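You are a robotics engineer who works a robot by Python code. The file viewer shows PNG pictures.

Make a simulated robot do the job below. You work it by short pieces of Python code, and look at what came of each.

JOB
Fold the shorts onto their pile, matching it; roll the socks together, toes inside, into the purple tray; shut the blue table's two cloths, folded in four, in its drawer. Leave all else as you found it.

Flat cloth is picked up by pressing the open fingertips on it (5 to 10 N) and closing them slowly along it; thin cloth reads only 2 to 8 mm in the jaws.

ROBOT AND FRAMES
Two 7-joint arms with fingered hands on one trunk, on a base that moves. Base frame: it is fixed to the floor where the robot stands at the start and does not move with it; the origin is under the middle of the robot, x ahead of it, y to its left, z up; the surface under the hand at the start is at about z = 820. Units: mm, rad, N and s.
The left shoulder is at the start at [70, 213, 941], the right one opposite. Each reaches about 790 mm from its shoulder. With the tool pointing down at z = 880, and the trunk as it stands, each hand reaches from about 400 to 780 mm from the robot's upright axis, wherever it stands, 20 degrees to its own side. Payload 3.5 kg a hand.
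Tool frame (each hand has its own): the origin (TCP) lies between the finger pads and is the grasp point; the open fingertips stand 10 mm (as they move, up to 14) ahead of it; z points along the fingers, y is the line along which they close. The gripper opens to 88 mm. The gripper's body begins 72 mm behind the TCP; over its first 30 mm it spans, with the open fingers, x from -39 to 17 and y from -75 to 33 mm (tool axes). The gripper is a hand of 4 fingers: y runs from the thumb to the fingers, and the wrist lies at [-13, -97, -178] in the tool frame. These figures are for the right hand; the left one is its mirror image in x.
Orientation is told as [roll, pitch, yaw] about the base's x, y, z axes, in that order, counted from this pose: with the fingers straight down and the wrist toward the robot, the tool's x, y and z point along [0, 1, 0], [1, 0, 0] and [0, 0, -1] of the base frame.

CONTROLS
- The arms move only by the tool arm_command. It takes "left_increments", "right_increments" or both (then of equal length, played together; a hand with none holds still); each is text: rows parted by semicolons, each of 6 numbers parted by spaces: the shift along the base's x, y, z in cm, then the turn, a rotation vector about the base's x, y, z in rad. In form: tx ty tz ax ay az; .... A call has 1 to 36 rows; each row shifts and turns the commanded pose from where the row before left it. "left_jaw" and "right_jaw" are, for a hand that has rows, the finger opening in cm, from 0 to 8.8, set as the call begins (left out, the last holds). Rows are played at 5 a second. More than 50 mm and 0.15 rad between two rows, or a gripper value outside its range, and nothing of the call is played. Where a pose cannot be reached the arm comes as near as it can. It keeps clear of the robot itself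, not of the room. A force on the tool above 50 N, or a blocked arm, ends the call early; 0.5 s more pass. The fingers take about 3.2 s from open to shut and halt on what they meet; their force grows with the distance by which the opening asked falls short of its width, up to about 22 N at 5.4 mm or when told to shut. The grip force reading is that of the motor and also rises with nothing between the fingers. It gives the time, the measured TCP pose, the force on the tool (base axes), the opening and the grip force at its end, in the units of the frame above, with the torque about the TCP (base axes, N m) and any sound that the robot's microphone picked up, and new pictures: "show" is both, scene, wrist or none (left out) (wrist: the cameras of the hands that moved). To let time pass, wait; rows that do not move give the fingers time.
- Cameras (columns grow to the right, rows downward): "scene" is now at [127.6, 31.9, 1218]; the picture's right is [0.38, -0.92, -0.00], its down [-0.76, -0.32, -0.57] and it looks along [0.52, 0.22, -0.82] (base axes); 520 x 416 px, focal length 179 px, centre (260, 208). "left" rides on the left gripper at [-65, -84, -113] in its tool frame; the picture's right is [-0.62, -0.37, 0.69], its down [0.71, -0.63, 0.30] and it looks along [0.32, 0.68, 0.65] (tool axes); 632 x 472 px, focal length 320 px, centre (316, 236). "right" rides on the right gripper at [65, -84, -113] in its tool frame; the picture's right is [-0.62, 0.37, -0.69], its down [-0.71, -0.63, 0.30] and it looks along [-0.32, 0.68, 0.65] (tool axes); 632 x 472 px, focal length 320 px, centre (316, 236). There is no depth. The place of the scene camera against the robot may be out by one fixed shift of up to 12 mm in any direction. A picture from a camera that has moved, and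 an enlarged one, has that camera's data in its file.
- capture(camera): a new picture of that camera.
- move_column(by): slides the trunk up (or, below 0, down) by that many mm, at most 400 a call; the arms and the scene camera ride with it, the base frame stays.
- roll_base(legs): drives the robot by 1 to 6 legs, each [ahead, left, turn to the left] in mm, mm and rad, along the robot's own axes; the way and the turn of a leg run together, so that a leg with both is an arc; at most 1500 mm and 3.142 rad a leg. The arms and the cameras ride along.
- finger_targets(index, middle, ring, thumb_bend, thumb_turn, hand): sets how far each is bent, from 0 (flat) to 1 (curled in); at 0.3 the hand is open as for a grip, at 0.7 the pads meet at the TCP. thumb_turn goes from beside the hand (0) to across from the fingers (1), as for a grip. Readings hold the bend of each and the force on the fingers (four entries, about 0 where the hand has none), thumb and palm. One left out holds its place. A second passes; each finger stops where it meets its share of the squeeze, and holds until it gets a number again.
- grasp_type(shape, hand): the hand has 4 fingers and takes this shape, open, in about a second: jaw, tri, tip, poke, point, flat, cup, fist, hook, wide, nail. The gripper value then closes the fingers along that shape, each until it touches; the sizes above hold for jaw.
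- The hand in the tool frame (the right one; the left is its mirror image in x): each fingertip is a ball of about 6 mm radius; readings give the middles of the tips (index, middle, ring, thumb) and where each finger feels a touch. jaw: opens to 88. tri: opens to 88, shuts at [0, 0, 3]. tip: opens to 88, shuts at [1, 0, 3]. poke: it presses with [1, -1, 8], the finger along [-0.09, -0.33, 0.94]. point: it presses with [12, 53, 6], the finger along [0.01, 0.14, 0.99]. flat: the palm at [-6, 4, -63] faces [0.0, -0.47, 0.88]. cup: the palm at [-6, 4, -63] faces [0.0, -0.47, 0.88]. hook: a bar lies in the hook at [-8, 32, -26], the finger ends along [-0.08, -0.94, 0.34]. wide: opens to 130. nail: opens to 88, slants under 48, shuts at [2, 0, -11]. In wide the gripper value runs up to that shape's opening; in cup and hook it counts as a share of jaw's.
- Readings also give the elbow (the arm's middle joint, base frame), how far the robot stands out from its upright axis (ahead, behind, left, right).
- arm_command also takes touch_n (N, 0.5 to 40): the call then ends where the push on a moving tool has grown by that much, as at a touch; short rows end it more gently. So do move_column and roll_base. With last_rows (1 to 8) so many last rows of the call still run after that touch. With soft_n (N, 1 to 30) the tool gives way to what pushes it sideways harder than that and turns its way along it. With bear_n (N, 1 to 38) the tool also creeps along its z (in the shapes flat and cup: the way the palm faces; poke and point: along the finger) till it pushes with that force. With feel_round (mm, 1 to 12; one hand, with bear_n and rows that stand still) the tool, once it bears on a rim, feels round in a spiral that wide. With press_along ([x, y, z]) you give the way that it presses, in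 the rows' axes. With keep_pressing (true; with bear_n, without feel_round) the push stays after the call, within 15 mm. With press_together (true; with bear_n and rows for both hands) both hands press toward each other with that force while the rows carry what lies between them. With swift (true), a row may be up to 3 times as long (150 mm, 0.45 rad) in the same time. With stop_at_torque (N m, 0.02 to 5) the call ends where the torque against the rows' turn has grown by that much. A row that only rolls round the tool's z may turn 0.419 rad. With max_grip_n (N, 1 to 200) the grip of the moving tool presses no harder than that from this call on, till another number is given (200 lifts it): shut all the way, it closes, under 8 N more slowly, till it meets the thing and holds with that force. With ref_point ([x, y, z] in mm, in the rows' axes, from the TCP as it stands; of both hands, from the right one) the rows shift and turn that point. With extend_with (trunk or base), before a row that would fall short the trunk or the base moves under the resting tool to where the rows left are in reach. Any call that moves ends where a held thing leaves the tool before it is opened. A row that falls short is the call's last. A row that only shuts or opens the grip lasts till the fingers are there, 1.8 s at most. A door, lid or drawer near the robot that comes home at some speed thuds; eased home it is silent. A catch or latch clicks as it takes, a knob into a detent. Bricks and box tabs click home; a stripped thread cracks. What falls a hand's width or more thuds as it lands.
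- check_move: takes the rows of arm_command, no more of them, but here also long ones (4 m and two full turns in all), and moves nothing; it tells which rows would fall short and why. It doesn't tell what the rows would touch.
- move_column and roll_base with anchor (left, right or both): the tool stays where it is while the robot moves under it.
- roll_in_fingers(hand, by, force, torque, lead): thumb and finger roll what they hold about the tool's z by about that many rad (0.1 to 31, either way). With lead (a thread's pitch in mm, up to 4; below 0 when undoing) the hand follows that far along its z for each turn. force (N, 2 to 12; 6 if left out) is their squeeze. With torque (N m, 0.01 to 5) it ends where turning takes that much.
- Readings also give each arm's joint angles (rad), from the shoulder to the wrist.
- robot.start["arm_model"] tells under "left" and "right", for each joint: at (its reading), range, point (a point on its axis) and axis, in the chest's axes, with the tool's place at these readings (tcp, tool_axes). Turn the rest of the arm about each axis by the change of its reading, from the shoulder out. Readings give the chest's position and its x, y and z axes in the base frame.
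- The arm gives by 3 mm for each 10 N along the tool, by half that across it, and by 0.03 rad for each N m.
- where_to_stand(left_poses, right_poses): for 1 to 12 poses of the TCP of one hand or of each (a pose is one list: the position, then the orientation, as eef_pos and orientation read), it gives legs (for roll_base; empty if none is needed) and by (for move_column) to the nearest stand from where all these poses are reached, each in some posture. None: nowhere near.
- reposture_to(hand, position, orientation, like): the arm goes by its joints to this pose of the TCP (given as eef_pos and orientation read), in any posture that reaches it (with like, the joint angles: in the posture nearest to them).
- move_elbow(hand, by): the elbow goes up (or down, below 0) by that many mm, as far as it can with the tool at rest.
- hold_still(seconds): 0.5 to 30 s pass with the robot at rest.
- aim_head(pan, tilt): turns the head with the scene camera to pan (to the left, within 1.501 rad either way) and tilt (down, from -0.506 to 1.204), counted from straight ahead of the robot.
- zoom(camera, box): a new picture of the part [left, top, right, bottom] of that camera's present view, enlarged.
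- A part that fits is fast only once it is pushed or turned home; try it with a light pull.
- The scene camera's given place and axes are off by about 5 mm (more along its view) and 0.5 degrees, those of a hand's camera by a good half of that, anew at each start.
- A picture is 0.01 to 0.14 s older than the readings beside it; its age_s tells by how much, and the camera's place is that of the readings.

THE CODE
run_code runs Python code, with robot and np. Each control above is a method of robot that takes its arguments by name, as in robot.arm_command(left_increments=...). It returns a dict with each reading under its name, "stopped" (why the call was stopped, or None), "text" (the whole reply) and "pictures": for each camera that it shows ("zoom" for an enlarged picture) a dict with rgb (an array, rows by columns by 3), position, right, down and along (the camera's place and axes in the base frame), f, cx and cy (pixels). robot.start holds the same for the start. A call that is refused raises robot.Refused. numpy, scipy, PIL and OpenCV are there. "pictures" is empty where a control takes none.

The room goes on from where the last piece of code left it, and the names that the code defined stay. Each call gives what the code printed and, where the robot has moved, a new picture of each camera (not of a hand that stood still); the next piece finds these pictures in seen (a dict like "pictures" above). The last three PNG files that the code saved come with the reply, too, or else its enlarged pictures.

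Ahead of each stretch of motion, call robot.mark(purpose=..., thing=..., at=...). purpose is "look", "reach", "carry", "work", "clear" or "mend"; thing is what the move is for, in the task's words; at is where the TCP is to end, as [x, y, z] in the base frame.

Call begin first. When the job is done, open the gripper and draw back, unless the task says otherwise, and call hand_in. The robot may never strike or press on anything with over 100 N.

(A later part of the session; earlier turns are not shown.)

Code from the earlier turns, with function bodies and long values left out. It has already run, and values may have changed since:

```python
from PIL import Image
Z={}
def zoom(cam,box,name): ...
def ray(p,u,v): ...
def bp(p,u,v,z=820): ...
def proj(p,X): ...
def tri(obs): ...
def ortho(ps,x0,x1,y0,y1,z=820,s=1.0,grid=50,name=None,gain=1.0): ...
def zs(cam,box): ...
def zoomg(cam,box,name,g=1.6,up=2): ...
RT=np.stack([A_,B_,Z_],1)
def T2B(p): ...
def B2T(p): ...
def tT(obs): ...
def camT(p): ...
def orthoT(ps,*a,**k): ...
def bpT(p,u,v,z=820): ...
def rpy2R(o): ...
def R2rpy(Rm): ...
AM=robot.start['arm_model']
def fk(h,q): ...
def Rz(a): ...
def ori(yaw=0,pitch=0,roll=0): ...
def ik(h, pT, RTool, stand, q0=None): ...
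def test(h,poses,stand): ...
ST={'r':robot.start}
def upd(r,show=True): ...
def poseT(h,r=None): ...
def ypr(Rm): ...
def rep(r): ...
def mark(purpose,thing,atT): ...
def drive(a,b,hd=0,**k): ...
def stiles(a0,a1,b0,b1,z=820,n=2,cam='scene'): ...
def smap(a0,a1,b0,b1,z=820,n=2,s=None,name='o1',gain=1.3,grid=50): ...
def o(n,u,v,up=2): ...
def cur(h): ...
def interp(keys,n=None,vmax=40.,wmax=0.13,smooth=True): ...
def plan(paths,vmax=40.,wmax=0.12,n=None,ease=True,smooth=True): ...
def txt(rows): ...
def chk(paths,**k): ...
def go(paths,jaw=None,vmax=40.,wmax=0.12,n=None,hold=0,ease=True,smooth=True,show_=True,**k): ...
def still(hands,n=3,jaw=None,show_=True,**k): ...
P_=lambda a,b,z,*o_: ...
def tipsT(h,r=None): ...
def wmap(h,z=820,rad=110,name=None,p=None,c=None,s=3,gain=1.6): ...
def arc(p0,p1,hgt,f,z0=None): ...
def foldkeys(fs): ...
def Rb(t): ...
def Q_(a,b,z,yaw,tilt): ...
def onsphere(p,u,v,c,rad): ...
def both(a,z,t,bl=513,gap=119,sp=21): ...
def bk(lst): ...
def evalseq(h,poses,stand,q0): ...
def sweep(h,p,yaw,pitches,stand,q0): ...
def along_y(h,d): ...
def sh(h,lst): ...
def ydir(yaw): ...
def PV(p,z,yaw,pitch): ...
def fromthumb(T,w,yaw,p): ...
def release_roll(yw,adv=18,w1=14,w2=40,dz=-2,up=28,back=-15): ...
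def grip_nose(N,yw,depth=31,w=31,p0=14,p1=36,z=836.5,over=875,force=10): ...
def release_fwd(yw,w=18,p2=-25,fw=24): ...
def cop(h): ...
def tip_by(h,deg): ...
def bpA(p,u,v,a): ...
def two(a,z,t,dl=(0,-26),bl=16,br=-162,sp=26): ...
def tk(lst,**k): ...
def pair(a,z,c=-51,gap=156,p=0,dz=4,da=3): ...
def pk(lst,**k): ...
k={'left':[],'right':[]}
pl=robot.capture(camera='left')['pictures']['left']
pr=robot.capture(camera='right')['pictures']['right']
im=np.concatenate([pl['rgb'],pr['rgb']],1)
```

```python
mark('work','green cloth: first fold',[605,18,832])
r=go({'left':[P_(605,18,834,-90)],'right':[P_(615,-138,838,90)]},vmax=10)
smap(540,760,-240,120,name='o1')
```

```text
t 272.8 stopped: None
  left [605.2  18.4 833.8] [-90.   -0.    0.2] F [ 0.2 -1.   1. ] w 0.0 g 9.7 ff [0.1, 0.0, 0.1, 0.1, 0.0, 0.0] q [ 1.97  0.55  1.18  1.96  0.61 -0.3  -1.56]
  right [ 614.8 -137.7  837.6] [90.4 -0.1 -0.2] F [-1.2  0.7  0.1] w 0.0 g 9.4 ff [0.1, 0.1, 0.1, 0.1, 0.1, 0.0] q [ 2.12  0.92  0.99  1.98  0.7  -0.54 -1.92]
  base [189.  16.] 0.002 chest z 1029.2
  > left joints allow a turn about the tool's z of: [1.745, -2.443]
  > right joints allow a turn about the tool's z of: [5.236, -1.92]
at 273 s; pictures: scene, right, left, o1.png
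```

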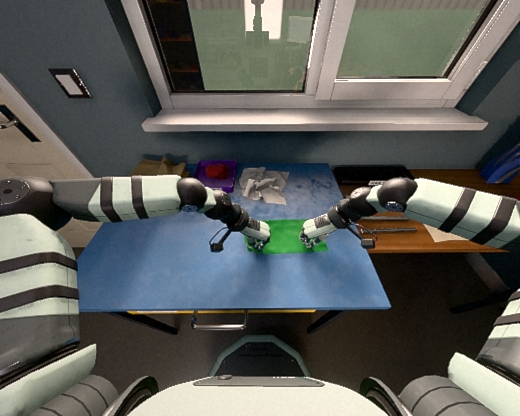

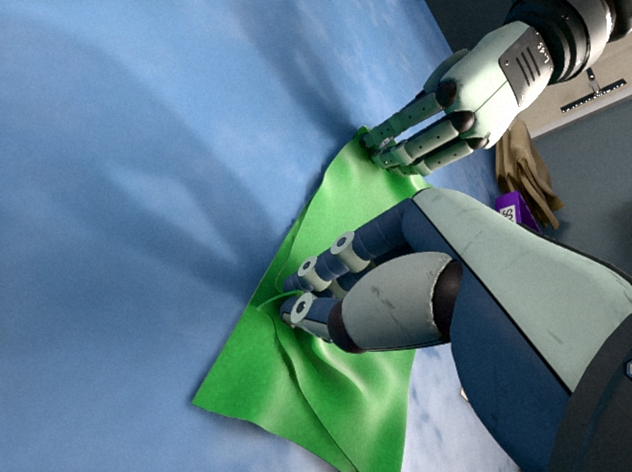

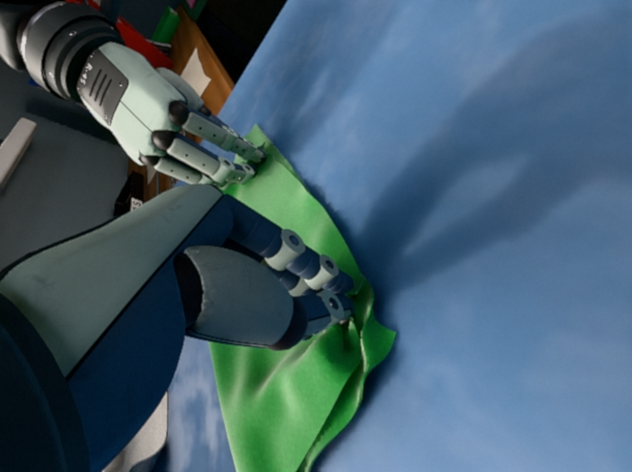

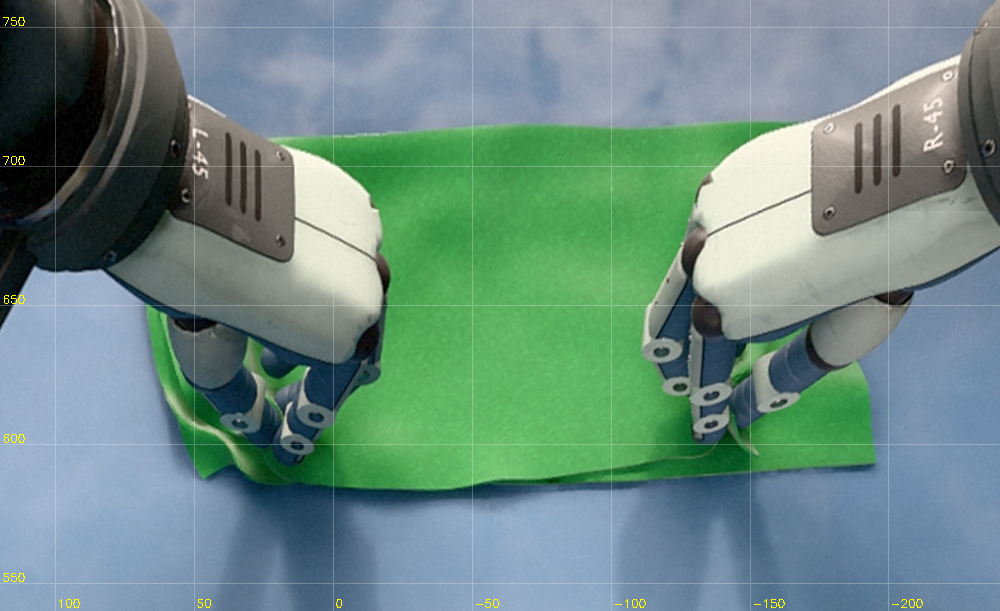

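```python
mark('work','green cloth: smooth the corners',[604,38,830])
r=go({'left':[P_(604,38,831,-90)],'right':[P_(612,-158,835,90)]},jaw={'left':40,'right':40},n=8,ease=False,hold=1,bear_n=3)
smap(540,760,-240,120,name='o1')
```

```text
t 275.1 stopped: None
  left [603.8  37.8 830.6] [-90.   -0.    0.2] F [ 0.4 -2.1  3.6] w 39.9 g 0.0 ff [0.0, 0.1, 0.1, 0.0, 0.0, 0.0] q [ 1.98  0.6   1.15  2.    0.6  -0.31 -1.6 ]
  right [ 612.4 -157.9  834.1] [90.   0.3  0.3] F [-1.   2.3  3.7] w 40.2 g 0.2 ff [0.0, 0.1, 0.1, 0.1, 0.1, 0.0] q [ 2.14  0.97  0.96  1.97  0.72 -0.57 -1.97]
  base [189.  16.] 0.002 chest z 1029.3
  > left joints allow a turn about the tool's z of: [1.92, -2.618]
  > right joints allow a turn about the tool's z of: [5.236, -1.92]
at 275 s; pictures: scene, right, left, o1.png
```

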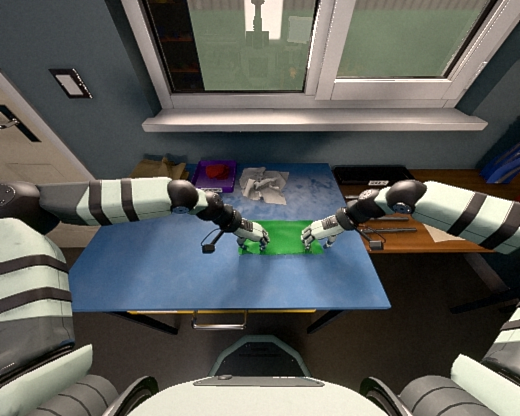

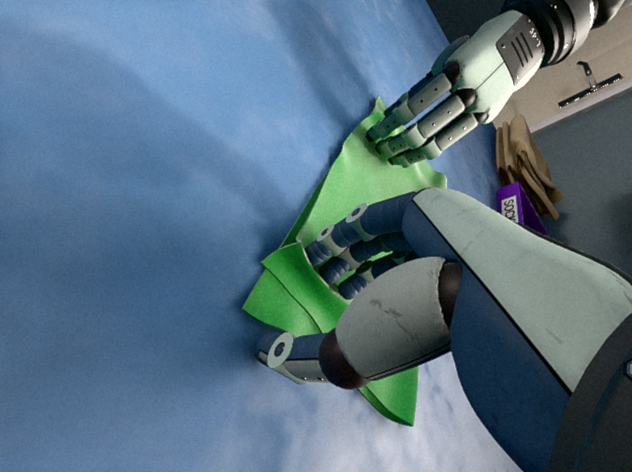

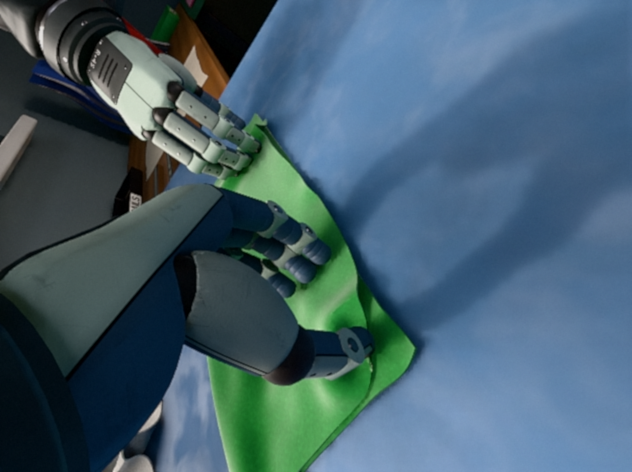

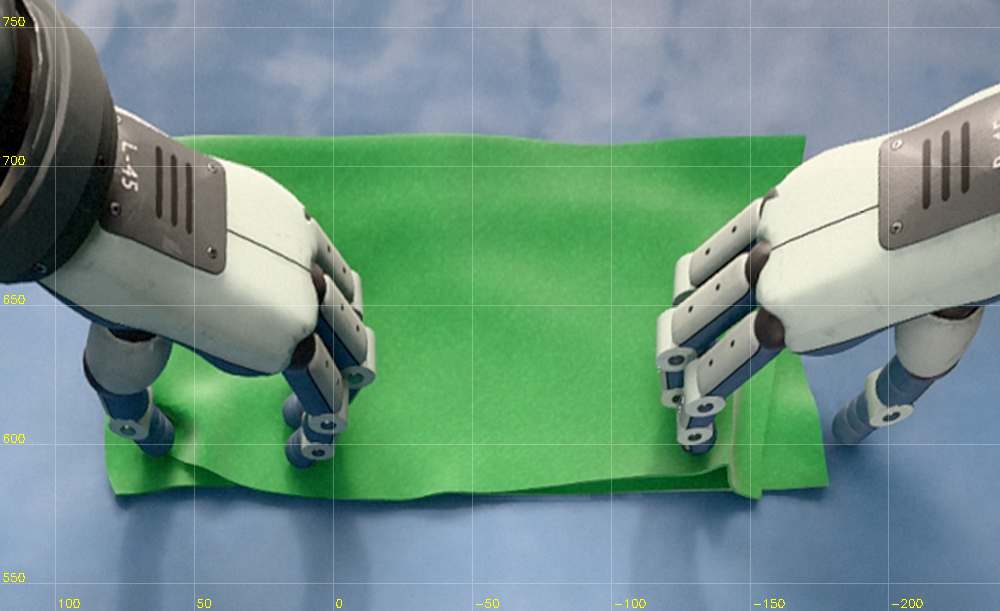

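```python
mark('work','green cloth: smooth the right corner',[610,-205,835])
r=go({'left':[P_(604,38,829.8,-90),P_(604,38,829.8,-90)],'right':[P_(612,-166,834.8,90),P_(610,-205,834.3,90)]},n=9,ease=False)
smap(540,760,-240,120,name='o1')
```

```text
t 277.4 stopped: None
  left [603.8  37.7 830.8] [-90.   -0.   -0.2] F [ 0.1 -1.5  4. ] w 40.4 g 0.1 ff [0.0, 0.0, 0.0, 0.0, 0.0, 0.0] q [ 1.98  0.6   1.15  1.99  0.61 -0.32 -1.6 ]
  right [ 609.7 -205.9  833.2] [89.8 -0.1 -0.2] F [-0.8  1.   1.9] w 40.6 g 0.1 ff [0.0, 0.1, 0.0, 0.1, 0.0, 0.0] q [ 2.21  1.07  0.88  1.94  0.8  -0.63 -2.11]
  base [189.  16.] 0.002 chest z 1029.3
  > left joints allow a turn about the tool's z of: [1.92, -2.618]
  > right joints allow a turn about the tool's z of: [5.411, -1.745]
at 277 s; pictures: scene, right, o1.png
```

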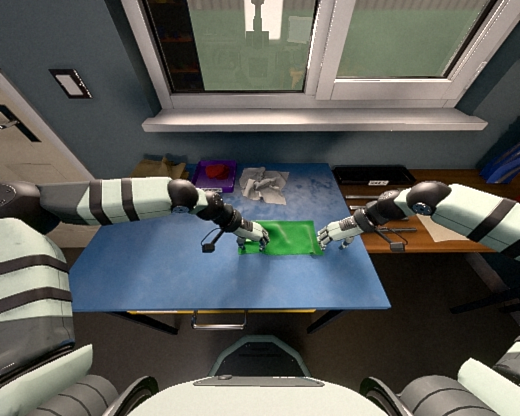

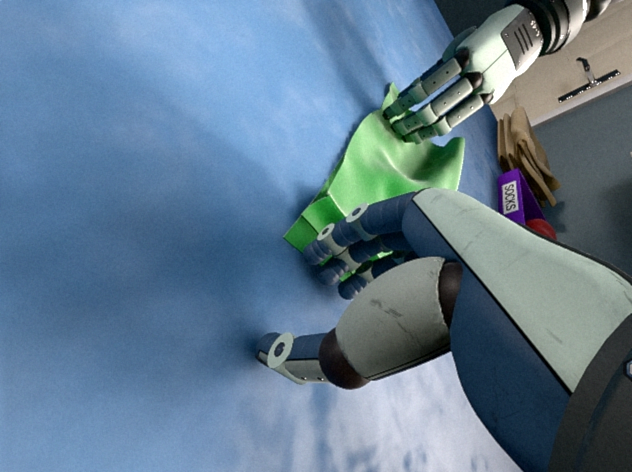

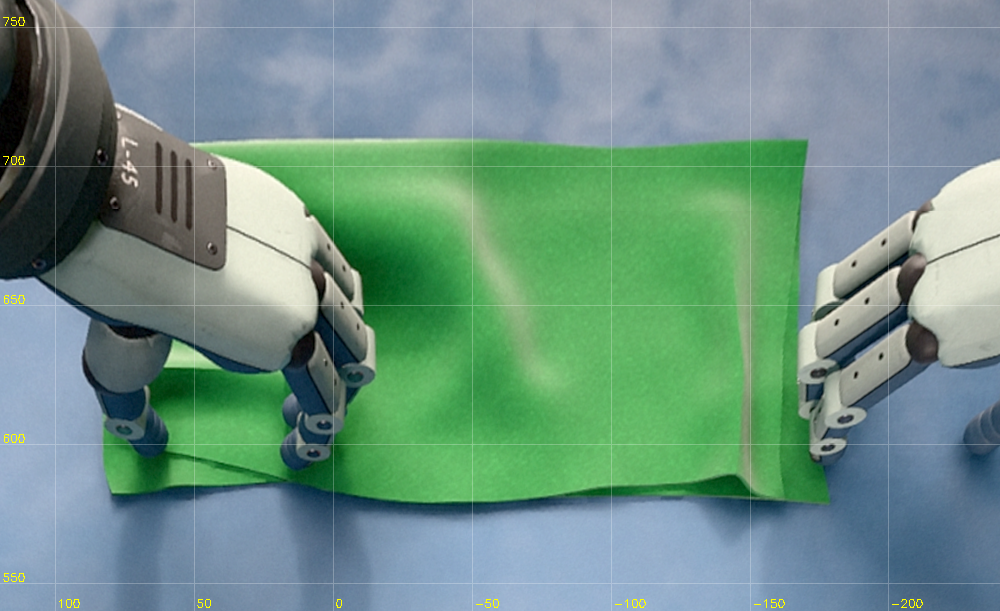

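```python
print(poseT('left')[0],poseT('right')[0],ST['r']['time_s'])
t=smap(760,1050,-150,140,name='o1',gain=1.6,n=3)
p=zoomg('scene',[232,160,296,212],'o2',g=1.5,up=2)
print(p['rgb'].shape)
```

```text
[603.84736251  37.69884329 830.8       ] [ 609.65828666 -205.85534608  833.2       ] 277.4
(416, 520, 3)
at 277 s; pictures: o1.png, o2.png
```

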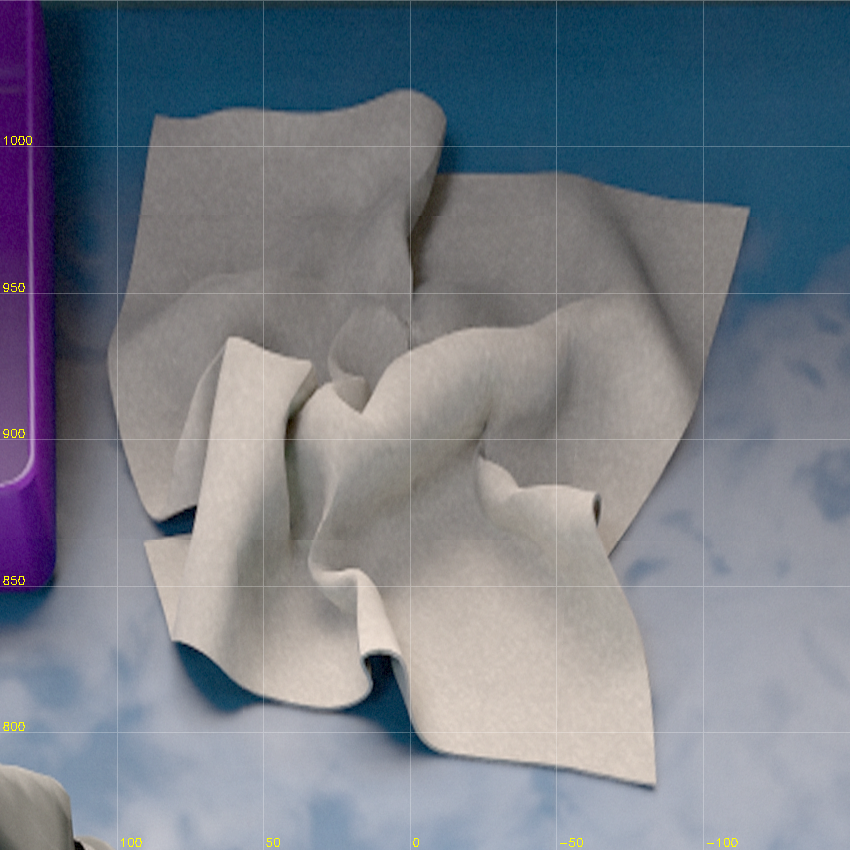

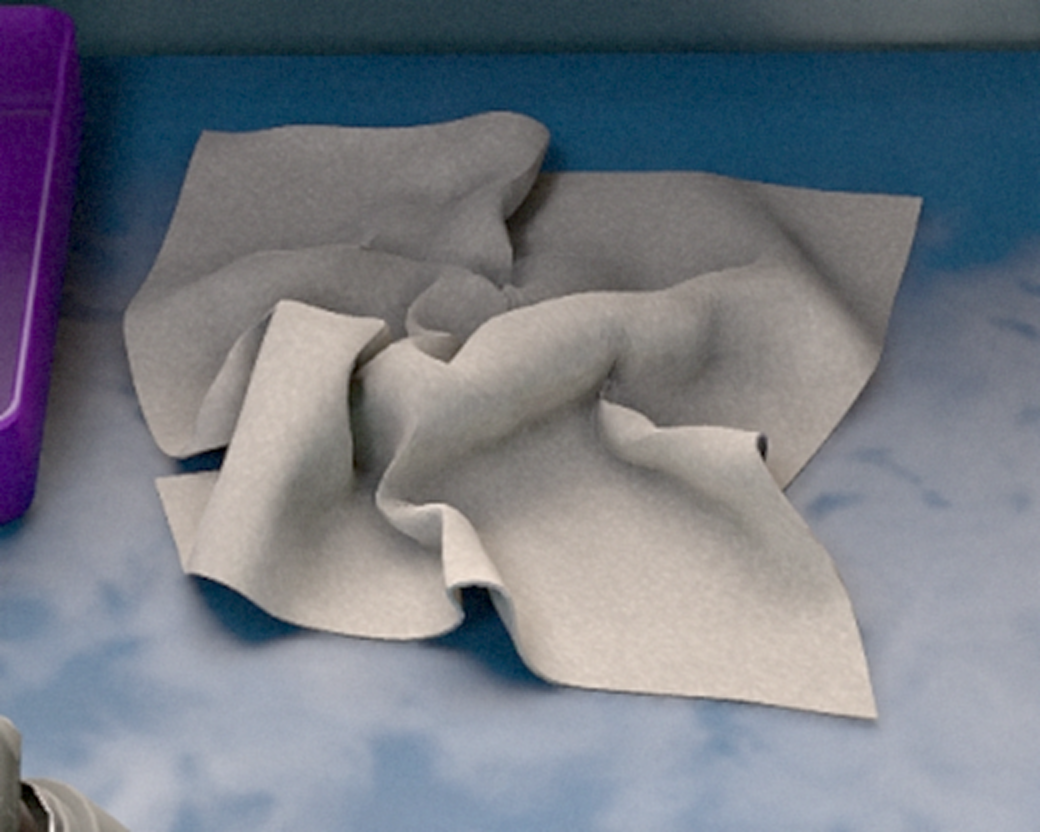

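```python
qL0=np.array([0.9,0.3,0.3,0.8,0,0,0]); 
for sa in (220,235,250):
  for cz in (950,1000,1030,1070):
    out=[]
    for h,p,yw in (('left',(976,66,828),-15),('right',(953,-86,832),5)):
        q,e,er,mg,pts=ik(h,p,ori(yw),(sa,-10,0,cz))
        out.append((round(e,1),round(np.degrees(er),1),round(mg,2),round(q[3],2)))
    print(sa,cz,out)
print(AM['left']['range'])
def toRow(P): 
    return list(T2B(P[0]).round(1))+list(np.round(R2rpy(RT@P[1]),3))
try:
    print(robot.where_to_stand(left_poses=[toRow(P_(976,66,828,-15))],right_poses=[toRow(P_(953,-86,832,5))])['text'])
except Exception as e: print(e)
```

```text
220 950 [(np.float64(9.1), np.float64(2.4), np.float64(0.17), np.float64(0.2)), (np.float64(0.1), np.float64(0.0), np.float64(0.2), np.float64(0.48))]
220 1000 [(np.float64(8.0), np.float64(2.0), np.float64(0.17), np.float64(0.2)), (np.float64(0.1), np.float64(0.0), np.float64(0.21), np.float64(0.53))]
220 1030 [(np.float64(8.5), np.float64(2.1), np.float64(0.17), np.float64(0.2)), (np.float64(0.1), np.float64(0.0), np.float64(0.21), np.float64(0.52))]
220 1070 [(np.float64(10.6), np.float64(2.5), np.float64(0.16), np.float64(0.2)), (np.float64(0.1), np.float64(0.0), np.float64(0.21), np.float64(0.47))]
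235 950 [(np.float64(1.2), np.float64(0.3), np.float64(0.19), np.float64(0.23)), (np.float64(0.0), np.float64(0.0), np.float64(0.25), np.float64(0.69))]
235 1000 [(np.float64(0.3), np.float64(0.1), np.float64(0.25), np.float64(0.31)), (np.float64(0.0), np.float64(0.0), np.float64(0.26), np.float64(0.73))]
235 1030 [(np.float64(0.4), np.float64(0.1), np.float64(0.24), np.float64(0.28)), (np.float64(0.0), np.float64(0.0), np.float64(0.27), np.float64(0.72))]
235 1070 [(np.float64(1.8), np.float64(0.4), np.float64(0.18), np.float64(0.22)), (np.float64(0.0), np.float64(0.0), np.float64(0.26), np.float64(0.69))]
250 950 [(np.float64(0.1), np.float64(0.0), np.float64(0.24), np.float64(0.6)), (np.float64(0.0), np.float64(0.0), np.float64(0.29), np.float64(0.85))]
250 1000 [(np.float64(0.1), np.float64(0.0), np.float64(0.23), np.float64(0.64)), (np.float64(0.0), np.float64(0.0), np.float64(0.31), np.float64(0.88))]
250 1030 [(np.float64(0.1), np.float64(0.0), np.float64(0.22), np.float64(0.63)), (np.float64(0.0), np.float64(0.0), np.float64(0.32), np.float64(0.87))]
250 1070 [(np.float64(0.1), np.float64(0.0), np.float64(0.22), np.float64(0.58)), (np.float64(0.0), np.float64(0.0), np.float64(0.31), np.float64(0.85))]
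[[-1.15192, 2.96706], [-0.40143, 2.56563], [-2.56563, 2.56563], [0.03491, 2.51327], [-1.46608, 1.46608], [-2.00713, 2.00713], [-3.00197, 3.00197]]
legs: [[225.0, 0.0, 0.0]]
by: 0.0
at 277 s; pictures: scene
```

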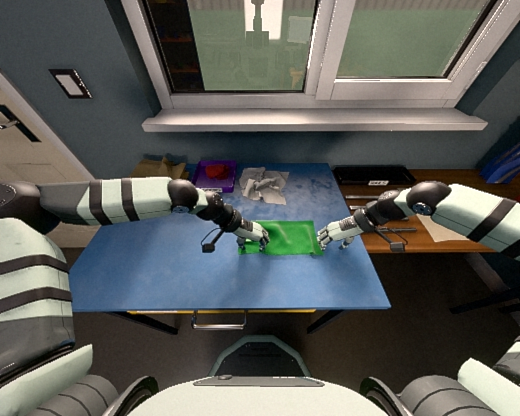

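```python
paths={'left':[P_(606,39,862,-90),P_(740,80,905,-55),P_(905,92,885,-15)],'right':[P_(612,-206,864,90),P_(735,-150,905,50),P_(885,-62,885,5)]}
r=chk(paths)
if 'every row is in reach' in r['text']:
    mark('reach','grey cloth: far corners',[961,66,885])
    go(paths,jaw={'left':42,'right':42})
    drive(245,-10)
    smap(540,1050,-240,160,name='o1',gain=1.4)
    a=wmap('left',z=820,rad=90,s=3,gain=2.0,c=(975,60)); b=wmap('right',z=824,rad=90,s=3,gain=2.0,c=(955,-85))
    Image.fromarray(np.concatenate([a,b],1)).save('o2.png')
```

```text
15 rows: every row is in reach
left fingertips at the last pose, as now bent (base frame): [[908.0, 209.0, 880.0], [911.0, 223.0, 880.0], [913.0, 237.0, 883.0], [857.0, 220.0, 880.0]]
right fingertips at the last pose, as now bent (base frame): [[912.0, 73.0, 880.0], [912.0, 59.0, 881.0], [917.0, 45.0, 884.0], [859.0, 56.0, 881.0]]
t 281.7 stopped: None
  left [905.4  92.3 884.1] [-15.1  -0.2  -0.3] F [ 0.1 -0.3  0.1] w 42.5 g 0.0 ff [0.0, 0.0, 0.1, 0.0, 0.0, 0.1] q [ 1.88  0.01  0.96  0.61  0.82 -0.38 -0.95]
  right [885.2 -61.1 884.4] [ 5.2 -0.3 -0.1] F [-0.6 -0.1  0.2] w 42.4 g 0.1 ff [0.0, 0.0, 0.1, 0.0, 0.1, 0.0] q [ 1.94  0.06  1.02  0.84  0.92 -0.18 -0.74]
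  base [189.  16.] 0.002 chest z 1028.6
  > left joints allow a turn about the tool's z of: [0.524, -0.524]
  > right joints allow a turn about the tool's z of: [0.349, -0.873]
t 283.4 stopped: None
  left [960.6  64.  884.6] [-15.2  -0.    0. ] F [ 0.1 -0.   0.3] w 42.5 g 0.0 ff [0.0, 0.1, 0.0, 0.1, 0.0, 0.0] q [ 1.89  0.02  0.97  0.63  0.82 -0.36 -0.95]
  right [940.6 -89.2 885.2] [ 5.  -0.2  0. ] F [-0.3 -0.3 -0.5] w 42.4 g 0.2 ff [0.1, 0.0, 0.1, 0.1, 0.0, 0.0] q [ 1.95  0.06  1.02  0.84  0.92 -0.18 -0.74]
  base [249.  -9.] -0.001 chest z 1028.8
at 283 s; pictures: scene, right, left, o1.png, o2.png
```

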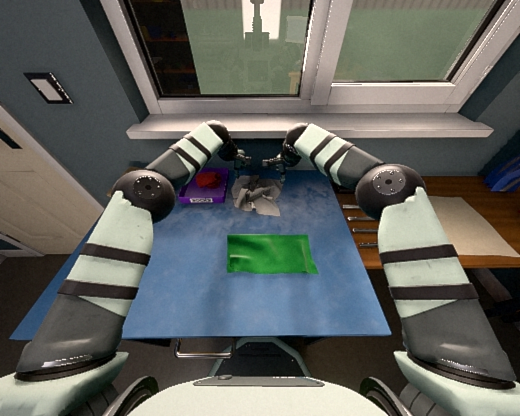

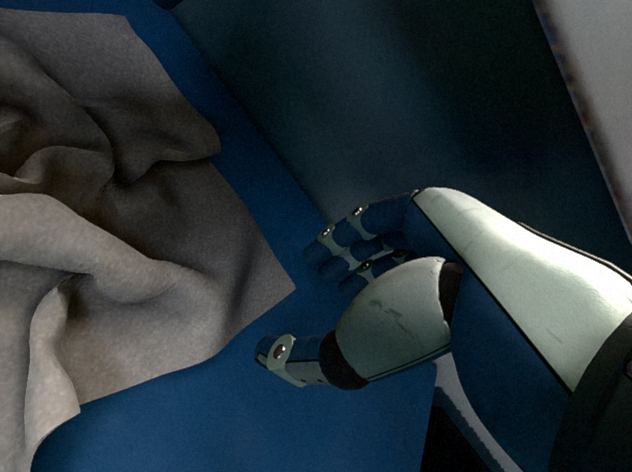

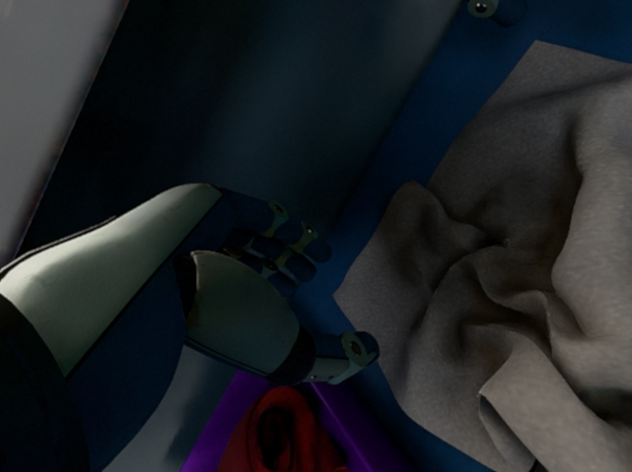

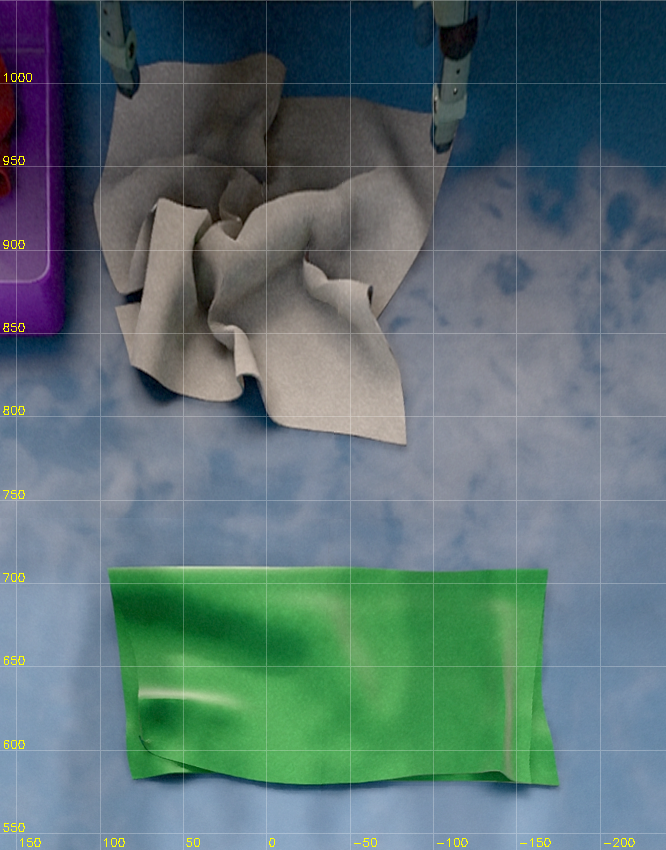

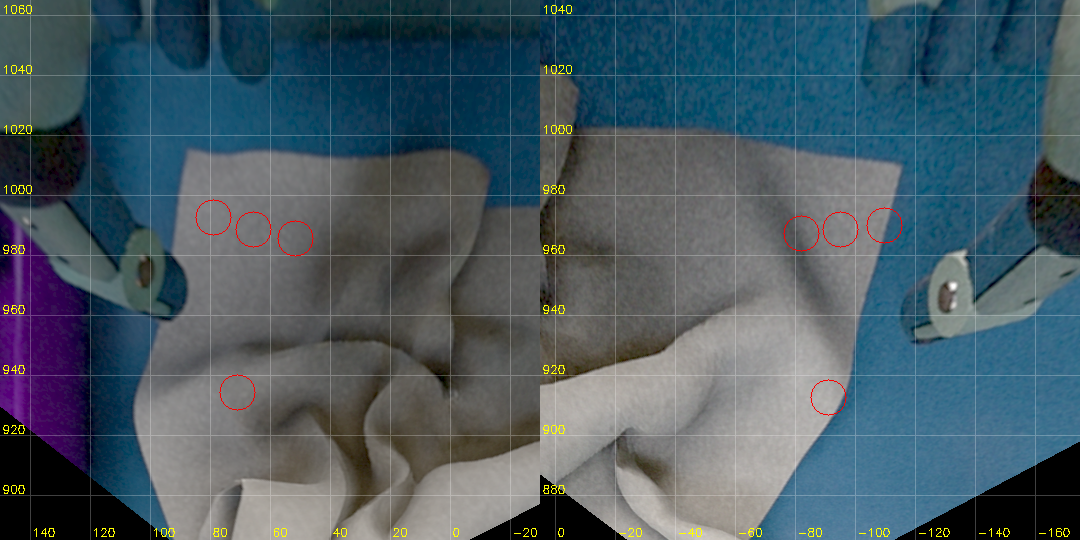

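```python
mark('reach','grey cloth: far corners',[975,65,829])
r=go({'left':[P_(974,65,850,-15),P_(975,65,831,-15)],'right':[P_(951,-86,853,5),P_(952,-86,835,5)]},jaw={'left':38,'right':38},vmax=15)
r=still(['left','right'],n=5,bear_n=8)
a=wmap('left',z=820,rad=70,s=3.8,gain=2.2); b=wmap('right',z=824,rad=70,s=3.8,gain=2.2)
Image.fromarray(np.concatenate([a,b],1)).save('o2.png')
```

```text
t 285.5 stopped: None
  left [975.9  64.8 830.5] [-15.2  -0.1  -0.1] F [-0.3 -0.4  0.3] w 37.6 g 0.2 ff [0.1, 0.0, 0.0, 0.0, 0.0, 0.0] q [ 1.74 -0.06  0.86  0.44  0.71 -0.43 -0.93]
  right [952.4 -86.2 834.4] [ 4.9 -0.3  0. ] F [-0.2 -0.2 -0.1] w 39.0 g 0.1 ff [0.0, 0.0, 0.0, 0.0, 0.1, 0.0] q [ 1.83  0.02  0.97  0.75  0.83 -0.17 -0.74]
  base [249.  -9.] -0.001 chest z 1028.6
  > left joints allow a turn about the tool's z of: [0.349, -0.349]
  > right joints allow a turn about the tool's z of: [0.349, -0.873]
t 287.0 stopped: None
  left [974.8  65.1 825.8] [-15.2   0.2  -0.1] F [ 0.6 -0.2  9.2] w 38.4 g 0.0 ff [0.0, 0.0, 0.1, 0.0, 0.0, 0.0] q [ 1.73 -0.07  0.85  0.43  0.69 -0.43 -0.92]
  right [952.5 -85.7 832.2] [5.  0.2 0.1] F [-0.4  0.3  9.9] w 35.9 g 0.1 ff [0.0, 0.0, 0.0, 0.1, 0.0, 0.1] q [ 1.82  0.01  0.96  0.74  0.82 -0.17 -0.74]
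  base [249.  -9.] -0.001 chest z 1028.8
  > left joints allow a turn about the tool's z of: [0.349, -0.349]
  > right joints allow a turn about the tool's z of: [0.349, -0.873]
Traceback (most recent call last):
  File "code106", line 5, in <module>
    Image.fromarray(np.concatenate([a,b],1)).save('o2.png')
                    ~~~~~~~~~~~~~~^^^^^^^^^
ValueError: all the input array dimensions except for the concatenation axis must match exactly, but along dimension 0, the array at index 0 has size 531 and the array at index 1 has size 532
at 287 s; pictures: scene, right, left
```

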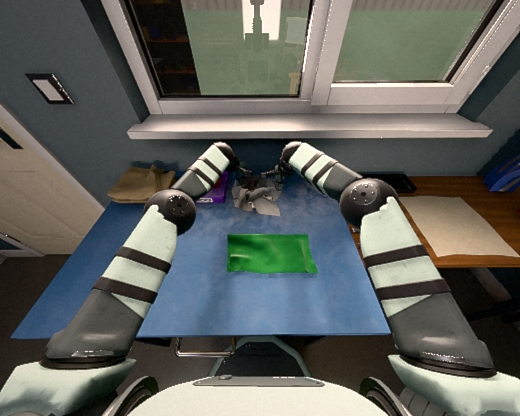

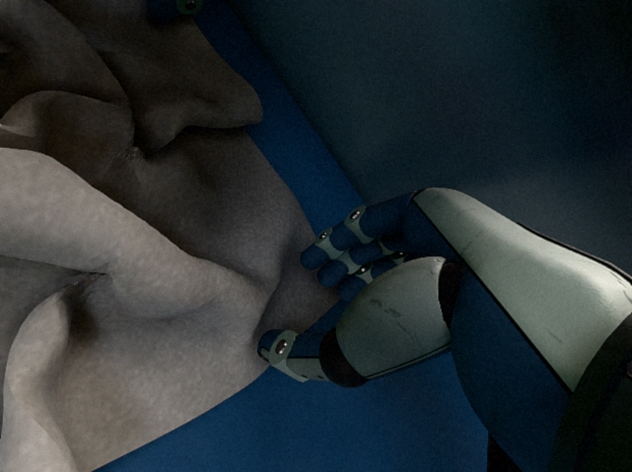

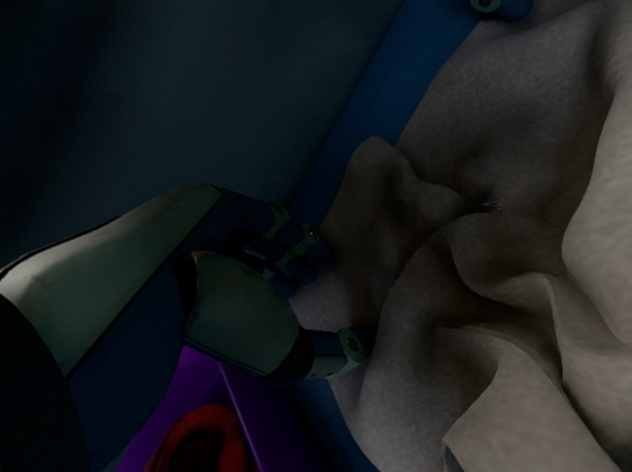

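```python
def wpair(name='o2',g=1.6):
    pl=robot.capture(camera='left')['pictures']['left']; pr=robot.capture(camera='right')['pictures']['right']
    im=np.concatenate([pl['rgb'],pr['rgb']],1)
    Image.fromarray((255*(im/255.)**(1/g)).astype(np.uint8)).save(name+'.png')
mark('work','grey cloth: pinch far corners',[975,65,826])
r=still(['left','right'],n=9,jaw={'left':0,'right':0},bear_n=8,max_grip_n=10)
wpair(g=2.0)
```

```text
t 290.7 stopped: None
  left [974.3  65.3 826.7] [-15.2   0.2  -0.1] F [-0.8 -0.2  7.7] w 0.0 g 9.6 ff [0.1, 0.0, 0.0, 0.0, 0.0, 0.0] q [ 1.73 -0.06  0.86  0.44  0.7  -0.42 -0.92]
  right [952.3 -86.  832.5] [4.9 0.1 0.1] F [-1.2  0.6  7.9] w 0.0 g 9.3 ff [0.1, 0.1, 0.0, 0.1, 0.1, 0.1] q [ 1.83  0.02  0.96  0.74  0.82 -0.17 -0.74]
  base [249.  -9.] -0.001 chest z 1028.7
  > left joints allow a turn about the tool's z of: [0.349, -0.349]
  > right joints allow a turn about the tool's z of: [0.349, -0.873]
at 291 s; pictures: scene, right, left, o2.png
```

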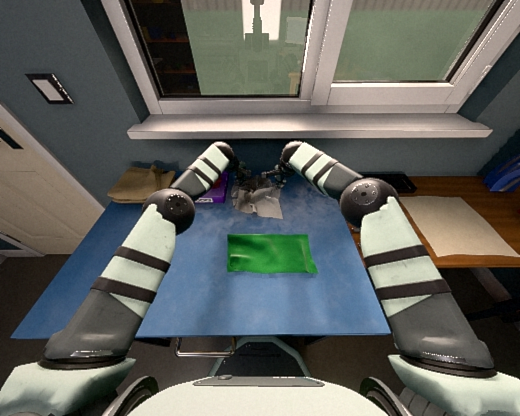

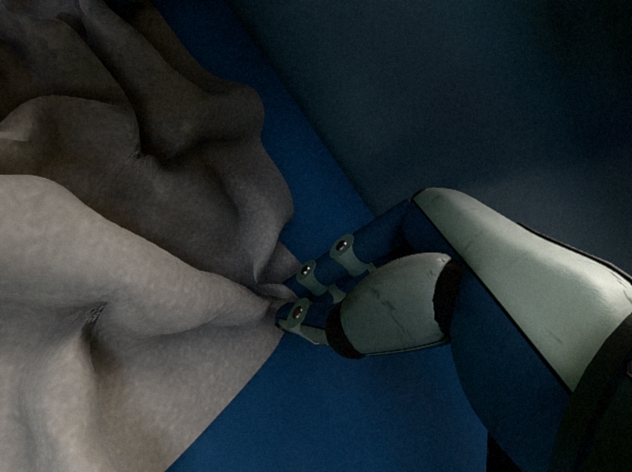

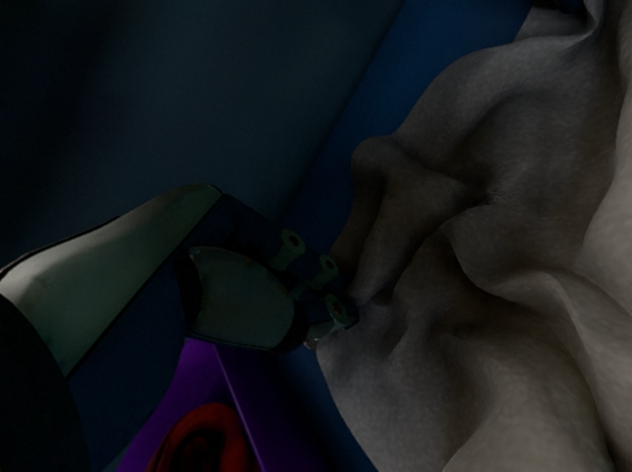

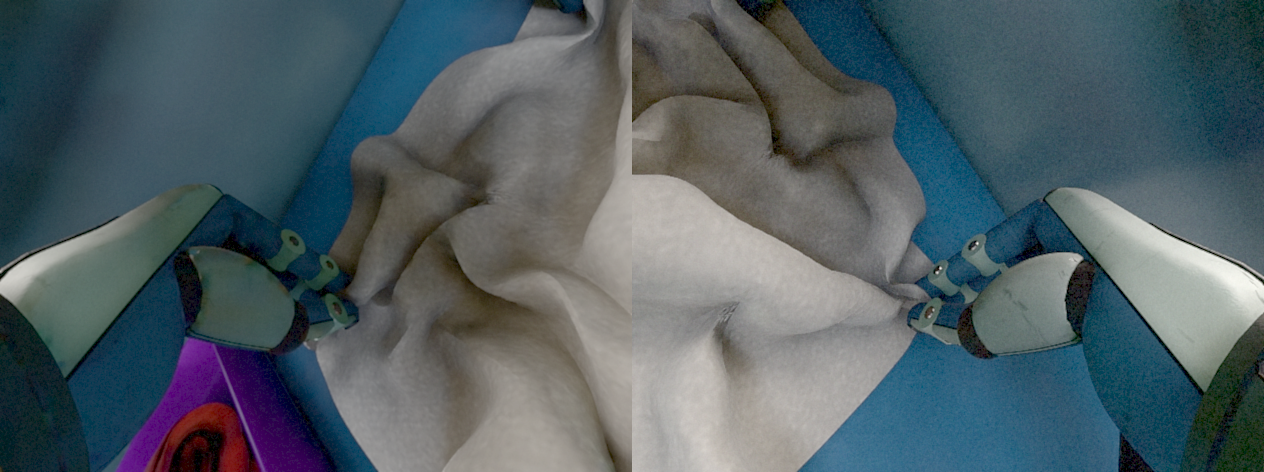

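```python
paths={'left':[P_(960,63,870,-15),P_(905,60,960,-10),P_(830,60,1085,-5,10)],'right':[P_(943,-92,874,5),P_(902,-112,964,5),P_(834,-128,1089,5,10)]}
r=chk(paths,vmax=30)
if 'every row is in reach' in r['text']:
    mark('carry','grey cloth',[830,60,1085])
    go(paths,vmax=30,hold=2)
    zoomg('scene',[190,90,330,202],'o1',g=1.4,up=2)
    wpair(g=1.5)
```

```text
12 rows: every row is in reach
left fingertips at the last pose, as now bent (base frame): [[819.0, 168.0, 1075.0], [817.0, 184.0, 1076.0], [812.0, 197.0, 1079.0], [807.0, 173.0, 1074.0]]
right fingertips at the last pose, as now bent (base frame): [[845.0, -6.0, 1080.0], [848.0, -20.0, 1080.0], [848.0, -34.0, 1083.0], [835.0, -15.0, 1078.0]]
t 294.4 stopped: None
  left [ 831.2   59.5 1078.6] [-4.8  9.7  0.1] F [-0.1 -0.2 -0.2] w 0.0 g 10.2 ff [0.0, 0.0, 0.0, 0.0, 0.0, 0.0] q [ 2.43  0.29  1.23  1.42  1.2  -0.11 -0.48]
  right [ 834.  -128.6 1082.6] [ 5.2  9.6 -0.2] F [-0.2  0.   0. ] w 0.0 g 9.6 ff [0.0, 0.0, 0.1, 0.0, 0.0, 0.1] q [ 2.46  0.4   1.18  1.46  1.16 -0.13 -0.56]
  base [249.  -9.] -0.001 chest z 1028.8
  > left joints allow a turn about the tool's z of: [1.92, -0.873]
  > right joints allow a turn about the tool's z of: [1.047, -1.92]
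at 296 s; pictures: scene, right, left, o1.png, o2.png
```

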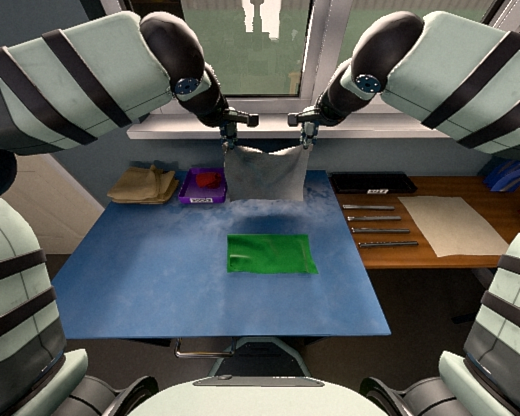

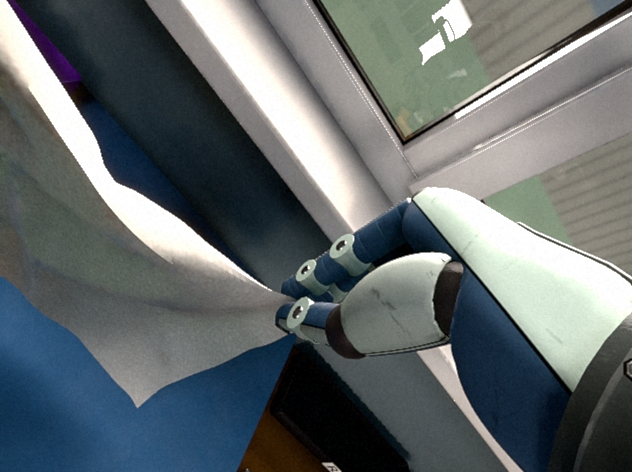

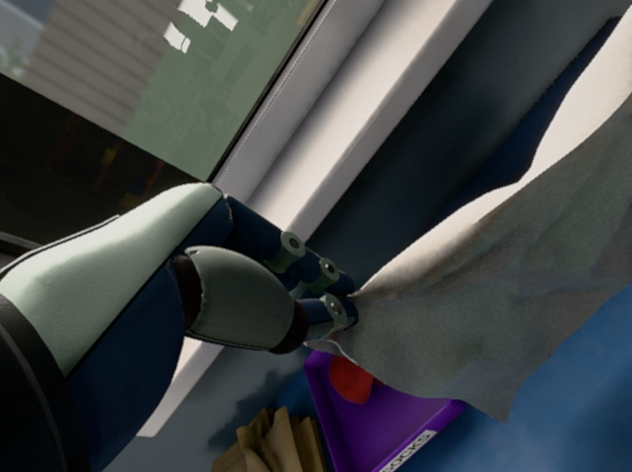

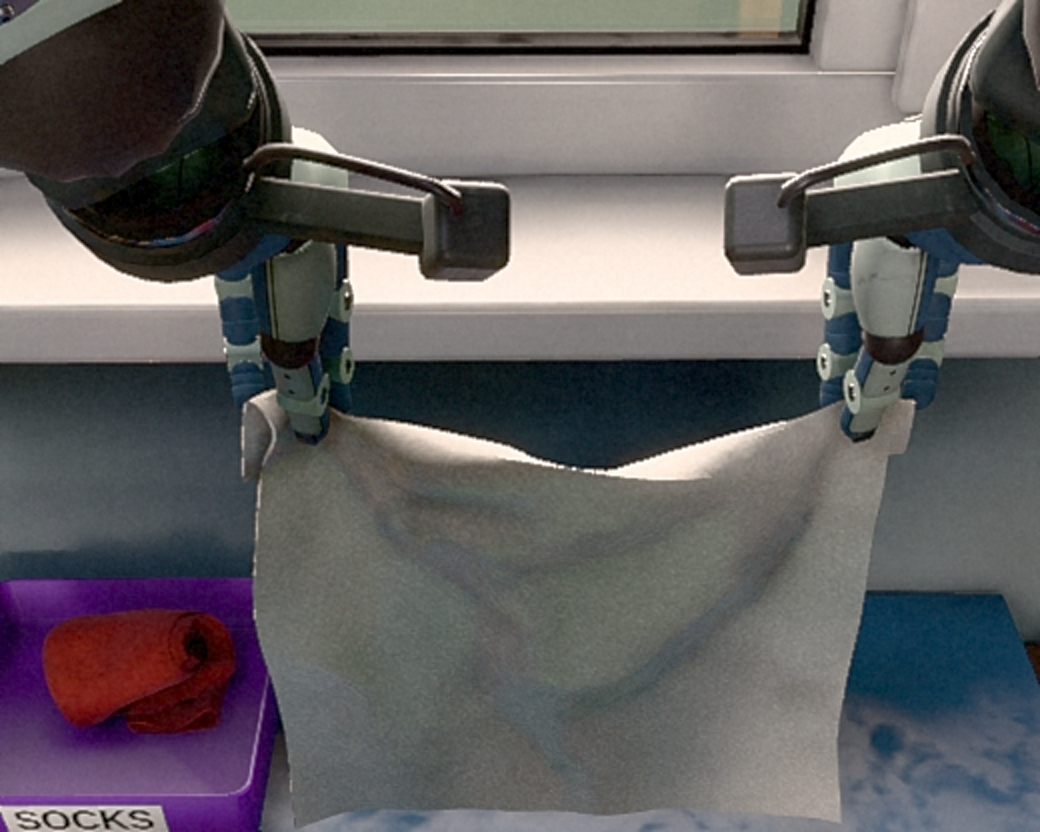

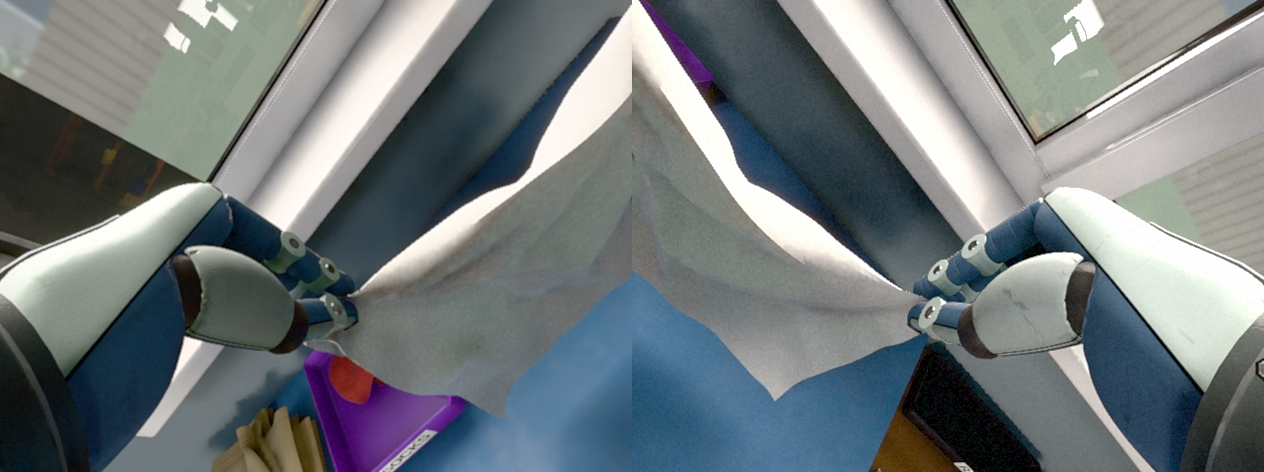

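```python
pl=robot.capture(camera='left')['pictures']['left']; pr=robot.capture(camera='right')['pictures']['right']
z=Z['o1']
print('BL',tT([(z,293/2,823/2),(pl,505,422)]))
print('BR',tT([(z,843/2,820/2),(pr,143,401)]))
for nm,(u,v) in dict(tl=(245,405),tl2=(245,478),tr=(915,400),tr2=(908,452),mid=(590,470),thL=(310,440),thR=(858,438),BL=(293,823),BR=(843,820)).items(): print(nm,np.round(bpA(z,u/2,v/2,830)))
print(np.round(tipsT('left')),np.round(tipsT('right')))
```

```text
BL (array([809.7,  91.2, 873.6]), [array([0.5, 0.1]), array([-0.6,  0.3])])
BR (array([ 842. , -171.8,  840.7]), [array([-0.3,  0. ]), array([0.3, 0.1])])
tl [ 830.   86. 1070.]
tl2 [ 830.   90. 1040.]
tr [ 830. -154. 1071.]
tr2 [ 830. -156. 1050.]
mid [ 830.  -39. 1043.]
thL [ 830.   64. 1056.]
thR [ 830. -136. 1056.]
BL [830.  97. 852.]
BR [ 830. -168.  853.]
[[ 832.   54. 1075.]
 [ 835.   69. 1076.]
 [ 832.   83. 1078.]
 [ 823.   62. 1074.]] [[ 836. -122. 1080.]
 [ 837. -138. 1080.]
 [ 835. -152. 1082.]
 [ 826. -130. 1079.]]
at 296 s; pictures: none, as the robot has not moved
```

```python
def ikrep(h,P,stand,q0=None):
    q,e,er,mg,pts=ik(h,P[0],P[1],stand,q0)
    print(h,np.round(P[0]),ypr(P[1]),'err %.1f %.1f margin %.2f'%(e,np.degrees(er),mg),np.round(q,2),'elbow',np.round(pts[3]),'wrist',np.round(pts[5])); return q
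st=(45,150,0,1029)
qL=np.array(ST['r']['left_joint angles']); qR=np.array(ST['r']['right_joint angles'])
for a_,z_,p_ in((645,1030,10),(560,950,5),(470,865,0),(550,860,30),(570,840,30)):
    qL=ikrep('left',P_(a_,355,z_,-3,p_),st,qL); qR=ikrep('right',P_(a_,155,z_,3,p_),st,qR)
qg=np.array([2.12,0.92,0.99,1.98,0.7,-0.54,-1.92])
ikrep('right',P_(652,-40,835,90),st,qg)
for sa in(-50,-70,-90): ikrep('left',P_(570,255,830,-90),(sa,130,0,1029),np.array([1.97,0.55,1.18,1.96,0.61,-0.3,-1.56]))
for pt in (45,60,75): ikrep('left',P_(403,140,755,0,pt),(0,100,0,1029))
```

```text
left [ 645.  355. 1030.] [-3. 10.  0.] err 0.0 0.0 margin 0.44 [ 2.53  0.56  0.83  1.61  0.87 -0.12 -0.57] elbow [ 279.  501. 1232.] wrist [ 520.  374. 1188.]
right [ 645.  155. 1030.] [ 3. 10. -0.] err 0.0 0.0 margin 0.39 [ 2.44 -0.01  0.96  1.33  0.94 -0.19 -0.22] elbow [ 316.  -36. 1243.] wrist [ 520.  136. 1188.]
left [560. 355. 950.] [-3.  5.  0.] err 0.0 0.0 margin 0.32 [ 2.65  0.65  0.66  2.05  0.8   0.03 -0.35] elbow [ 248.  526. 1236.] wrist [ 449.  373. 1119.]
right [560. 155. 950.] [ 3.  5. -0.] err 0.0 0.0 margin 0.43 [ 2.5   0.03  0.96  1.79  0.91 -0.07  0.11] elbow [ 303.  -49. 1256.] wrist [ 449.  137. 1119.]
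left [470. 355. 865.] [-3. -0.  0.] err 0.0 0.0 margin 0.10 [ 2.68  0.66  0.5   2.42  0.73  0.25 -0.17] elbow [ 244.  531. 1235.] wrist [ 374.  373. 1043.]
right [470. 155. 865.] [ 3. -0.  0.] err 0.0 0.0 margin 0.37 [ 2.46 -0.03  0.99  2.12  0.92  0.08  0.44] elbow [ 309.  -30. 1249.] wrist [ 374.  137. 1043.]
left [550. 355. 860.] [-3. 30.  0.] err 0.0 0.0 margin 0.14 [ 2.33  0.87  0.5   2.38  0.29  1.   -0.73] elbow [ 275.  579. 1150.] wrist [378. 377. 966.]
right [550. 155. 860.] [ 3. 30.  0.] err 0.0 0.0 margin 0.14 [ 2.3  -0.27  0.84  2.07  1.19  0.69  0.76] elbow [ 334.   35. 1201.] wrist [378. 133. 966.]
left [570. 355. 840.] [-3. 30.  0.] err 0.0 0.0 margin 0.23 [ 2.17  0.92  0.6   2.28  0.17  1.   -0.91] elbow [ 285.  587. 1118.] wrist [398. 377. 946.]
right [570. 155. 840.] [ 3. 30.  0.] err 0.0 0.0 margin 0.19 [ 2.17 -0.21  0.83  1.97  1.18  0.77  0.64] elbow [ 357.   19. 1175.] wrist [398. 133. 946.]
right [652. -40. 835.] [90. -0.  0.] err 0.0 0.0 margin 0.79 [ 1.91  0.39  0.58  0.88  0.08 -1.18 -1.76] elbow [ 384. -160. 1101.] wrist [ 665. -137. 1013.]
left [570. 255. 830.] [-90.  -0.   0.] err 0.0 0.0 margin 0.65 [ 1.85  0.25  0.62  0.8   0.03 -1.15 -1.63] elbow [ 302.  400. 1089.] wrist [ 583.  352. 1008.]
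left [570. 255. 830.] [-90.  -0.   0.] err 0.1 0.0 margin 0.46 [ 1.73  0.16  0.63  0.5  -0.01 -1.3  -1.6 ] elbow [ 291.  374. 1054.] wrist [ 582.  352. 1008.]
left [570. 255. 830.] [-90.  -0.   0.] err 6.7 1.9 margin 0.17 [ 1.61  0.08  0.64  0.2  -0.   -1.42 -1.61] elbow [ 274.  348. 1020.] wrist [ 569.  352. 1008.]
left [403. 140. 755.] [ 0. 45.  0.] err 7.6 3.5 margin 0.00 [ 1.59  0.13  0.67  2.28 -0.01  2.01 -0.69] elbow [ 363.  332. 1014.] wrist [220. 161. 821.]
left [403. 140. 755.] [ 0. 60.  0.] err 27.5 12.6 margin 0.00 [ 1.67 -0.01  0.51  2.2  -0.    2.01 -0.52] elbow [ 364.  295. 1035.] wrist [235. 172. 799.]
left [403. 140. 755.] [ 0. 75.  0.] err 49.4 22.0 margin 0.00 [ 1.7  -0.11  0.41  2.11 -0.    2.01 -0.43] elbow [ 360.  267. 1041.] wrist [255. 175. 781.]
at 296 s; pictures: none, as the robot has not moved
```

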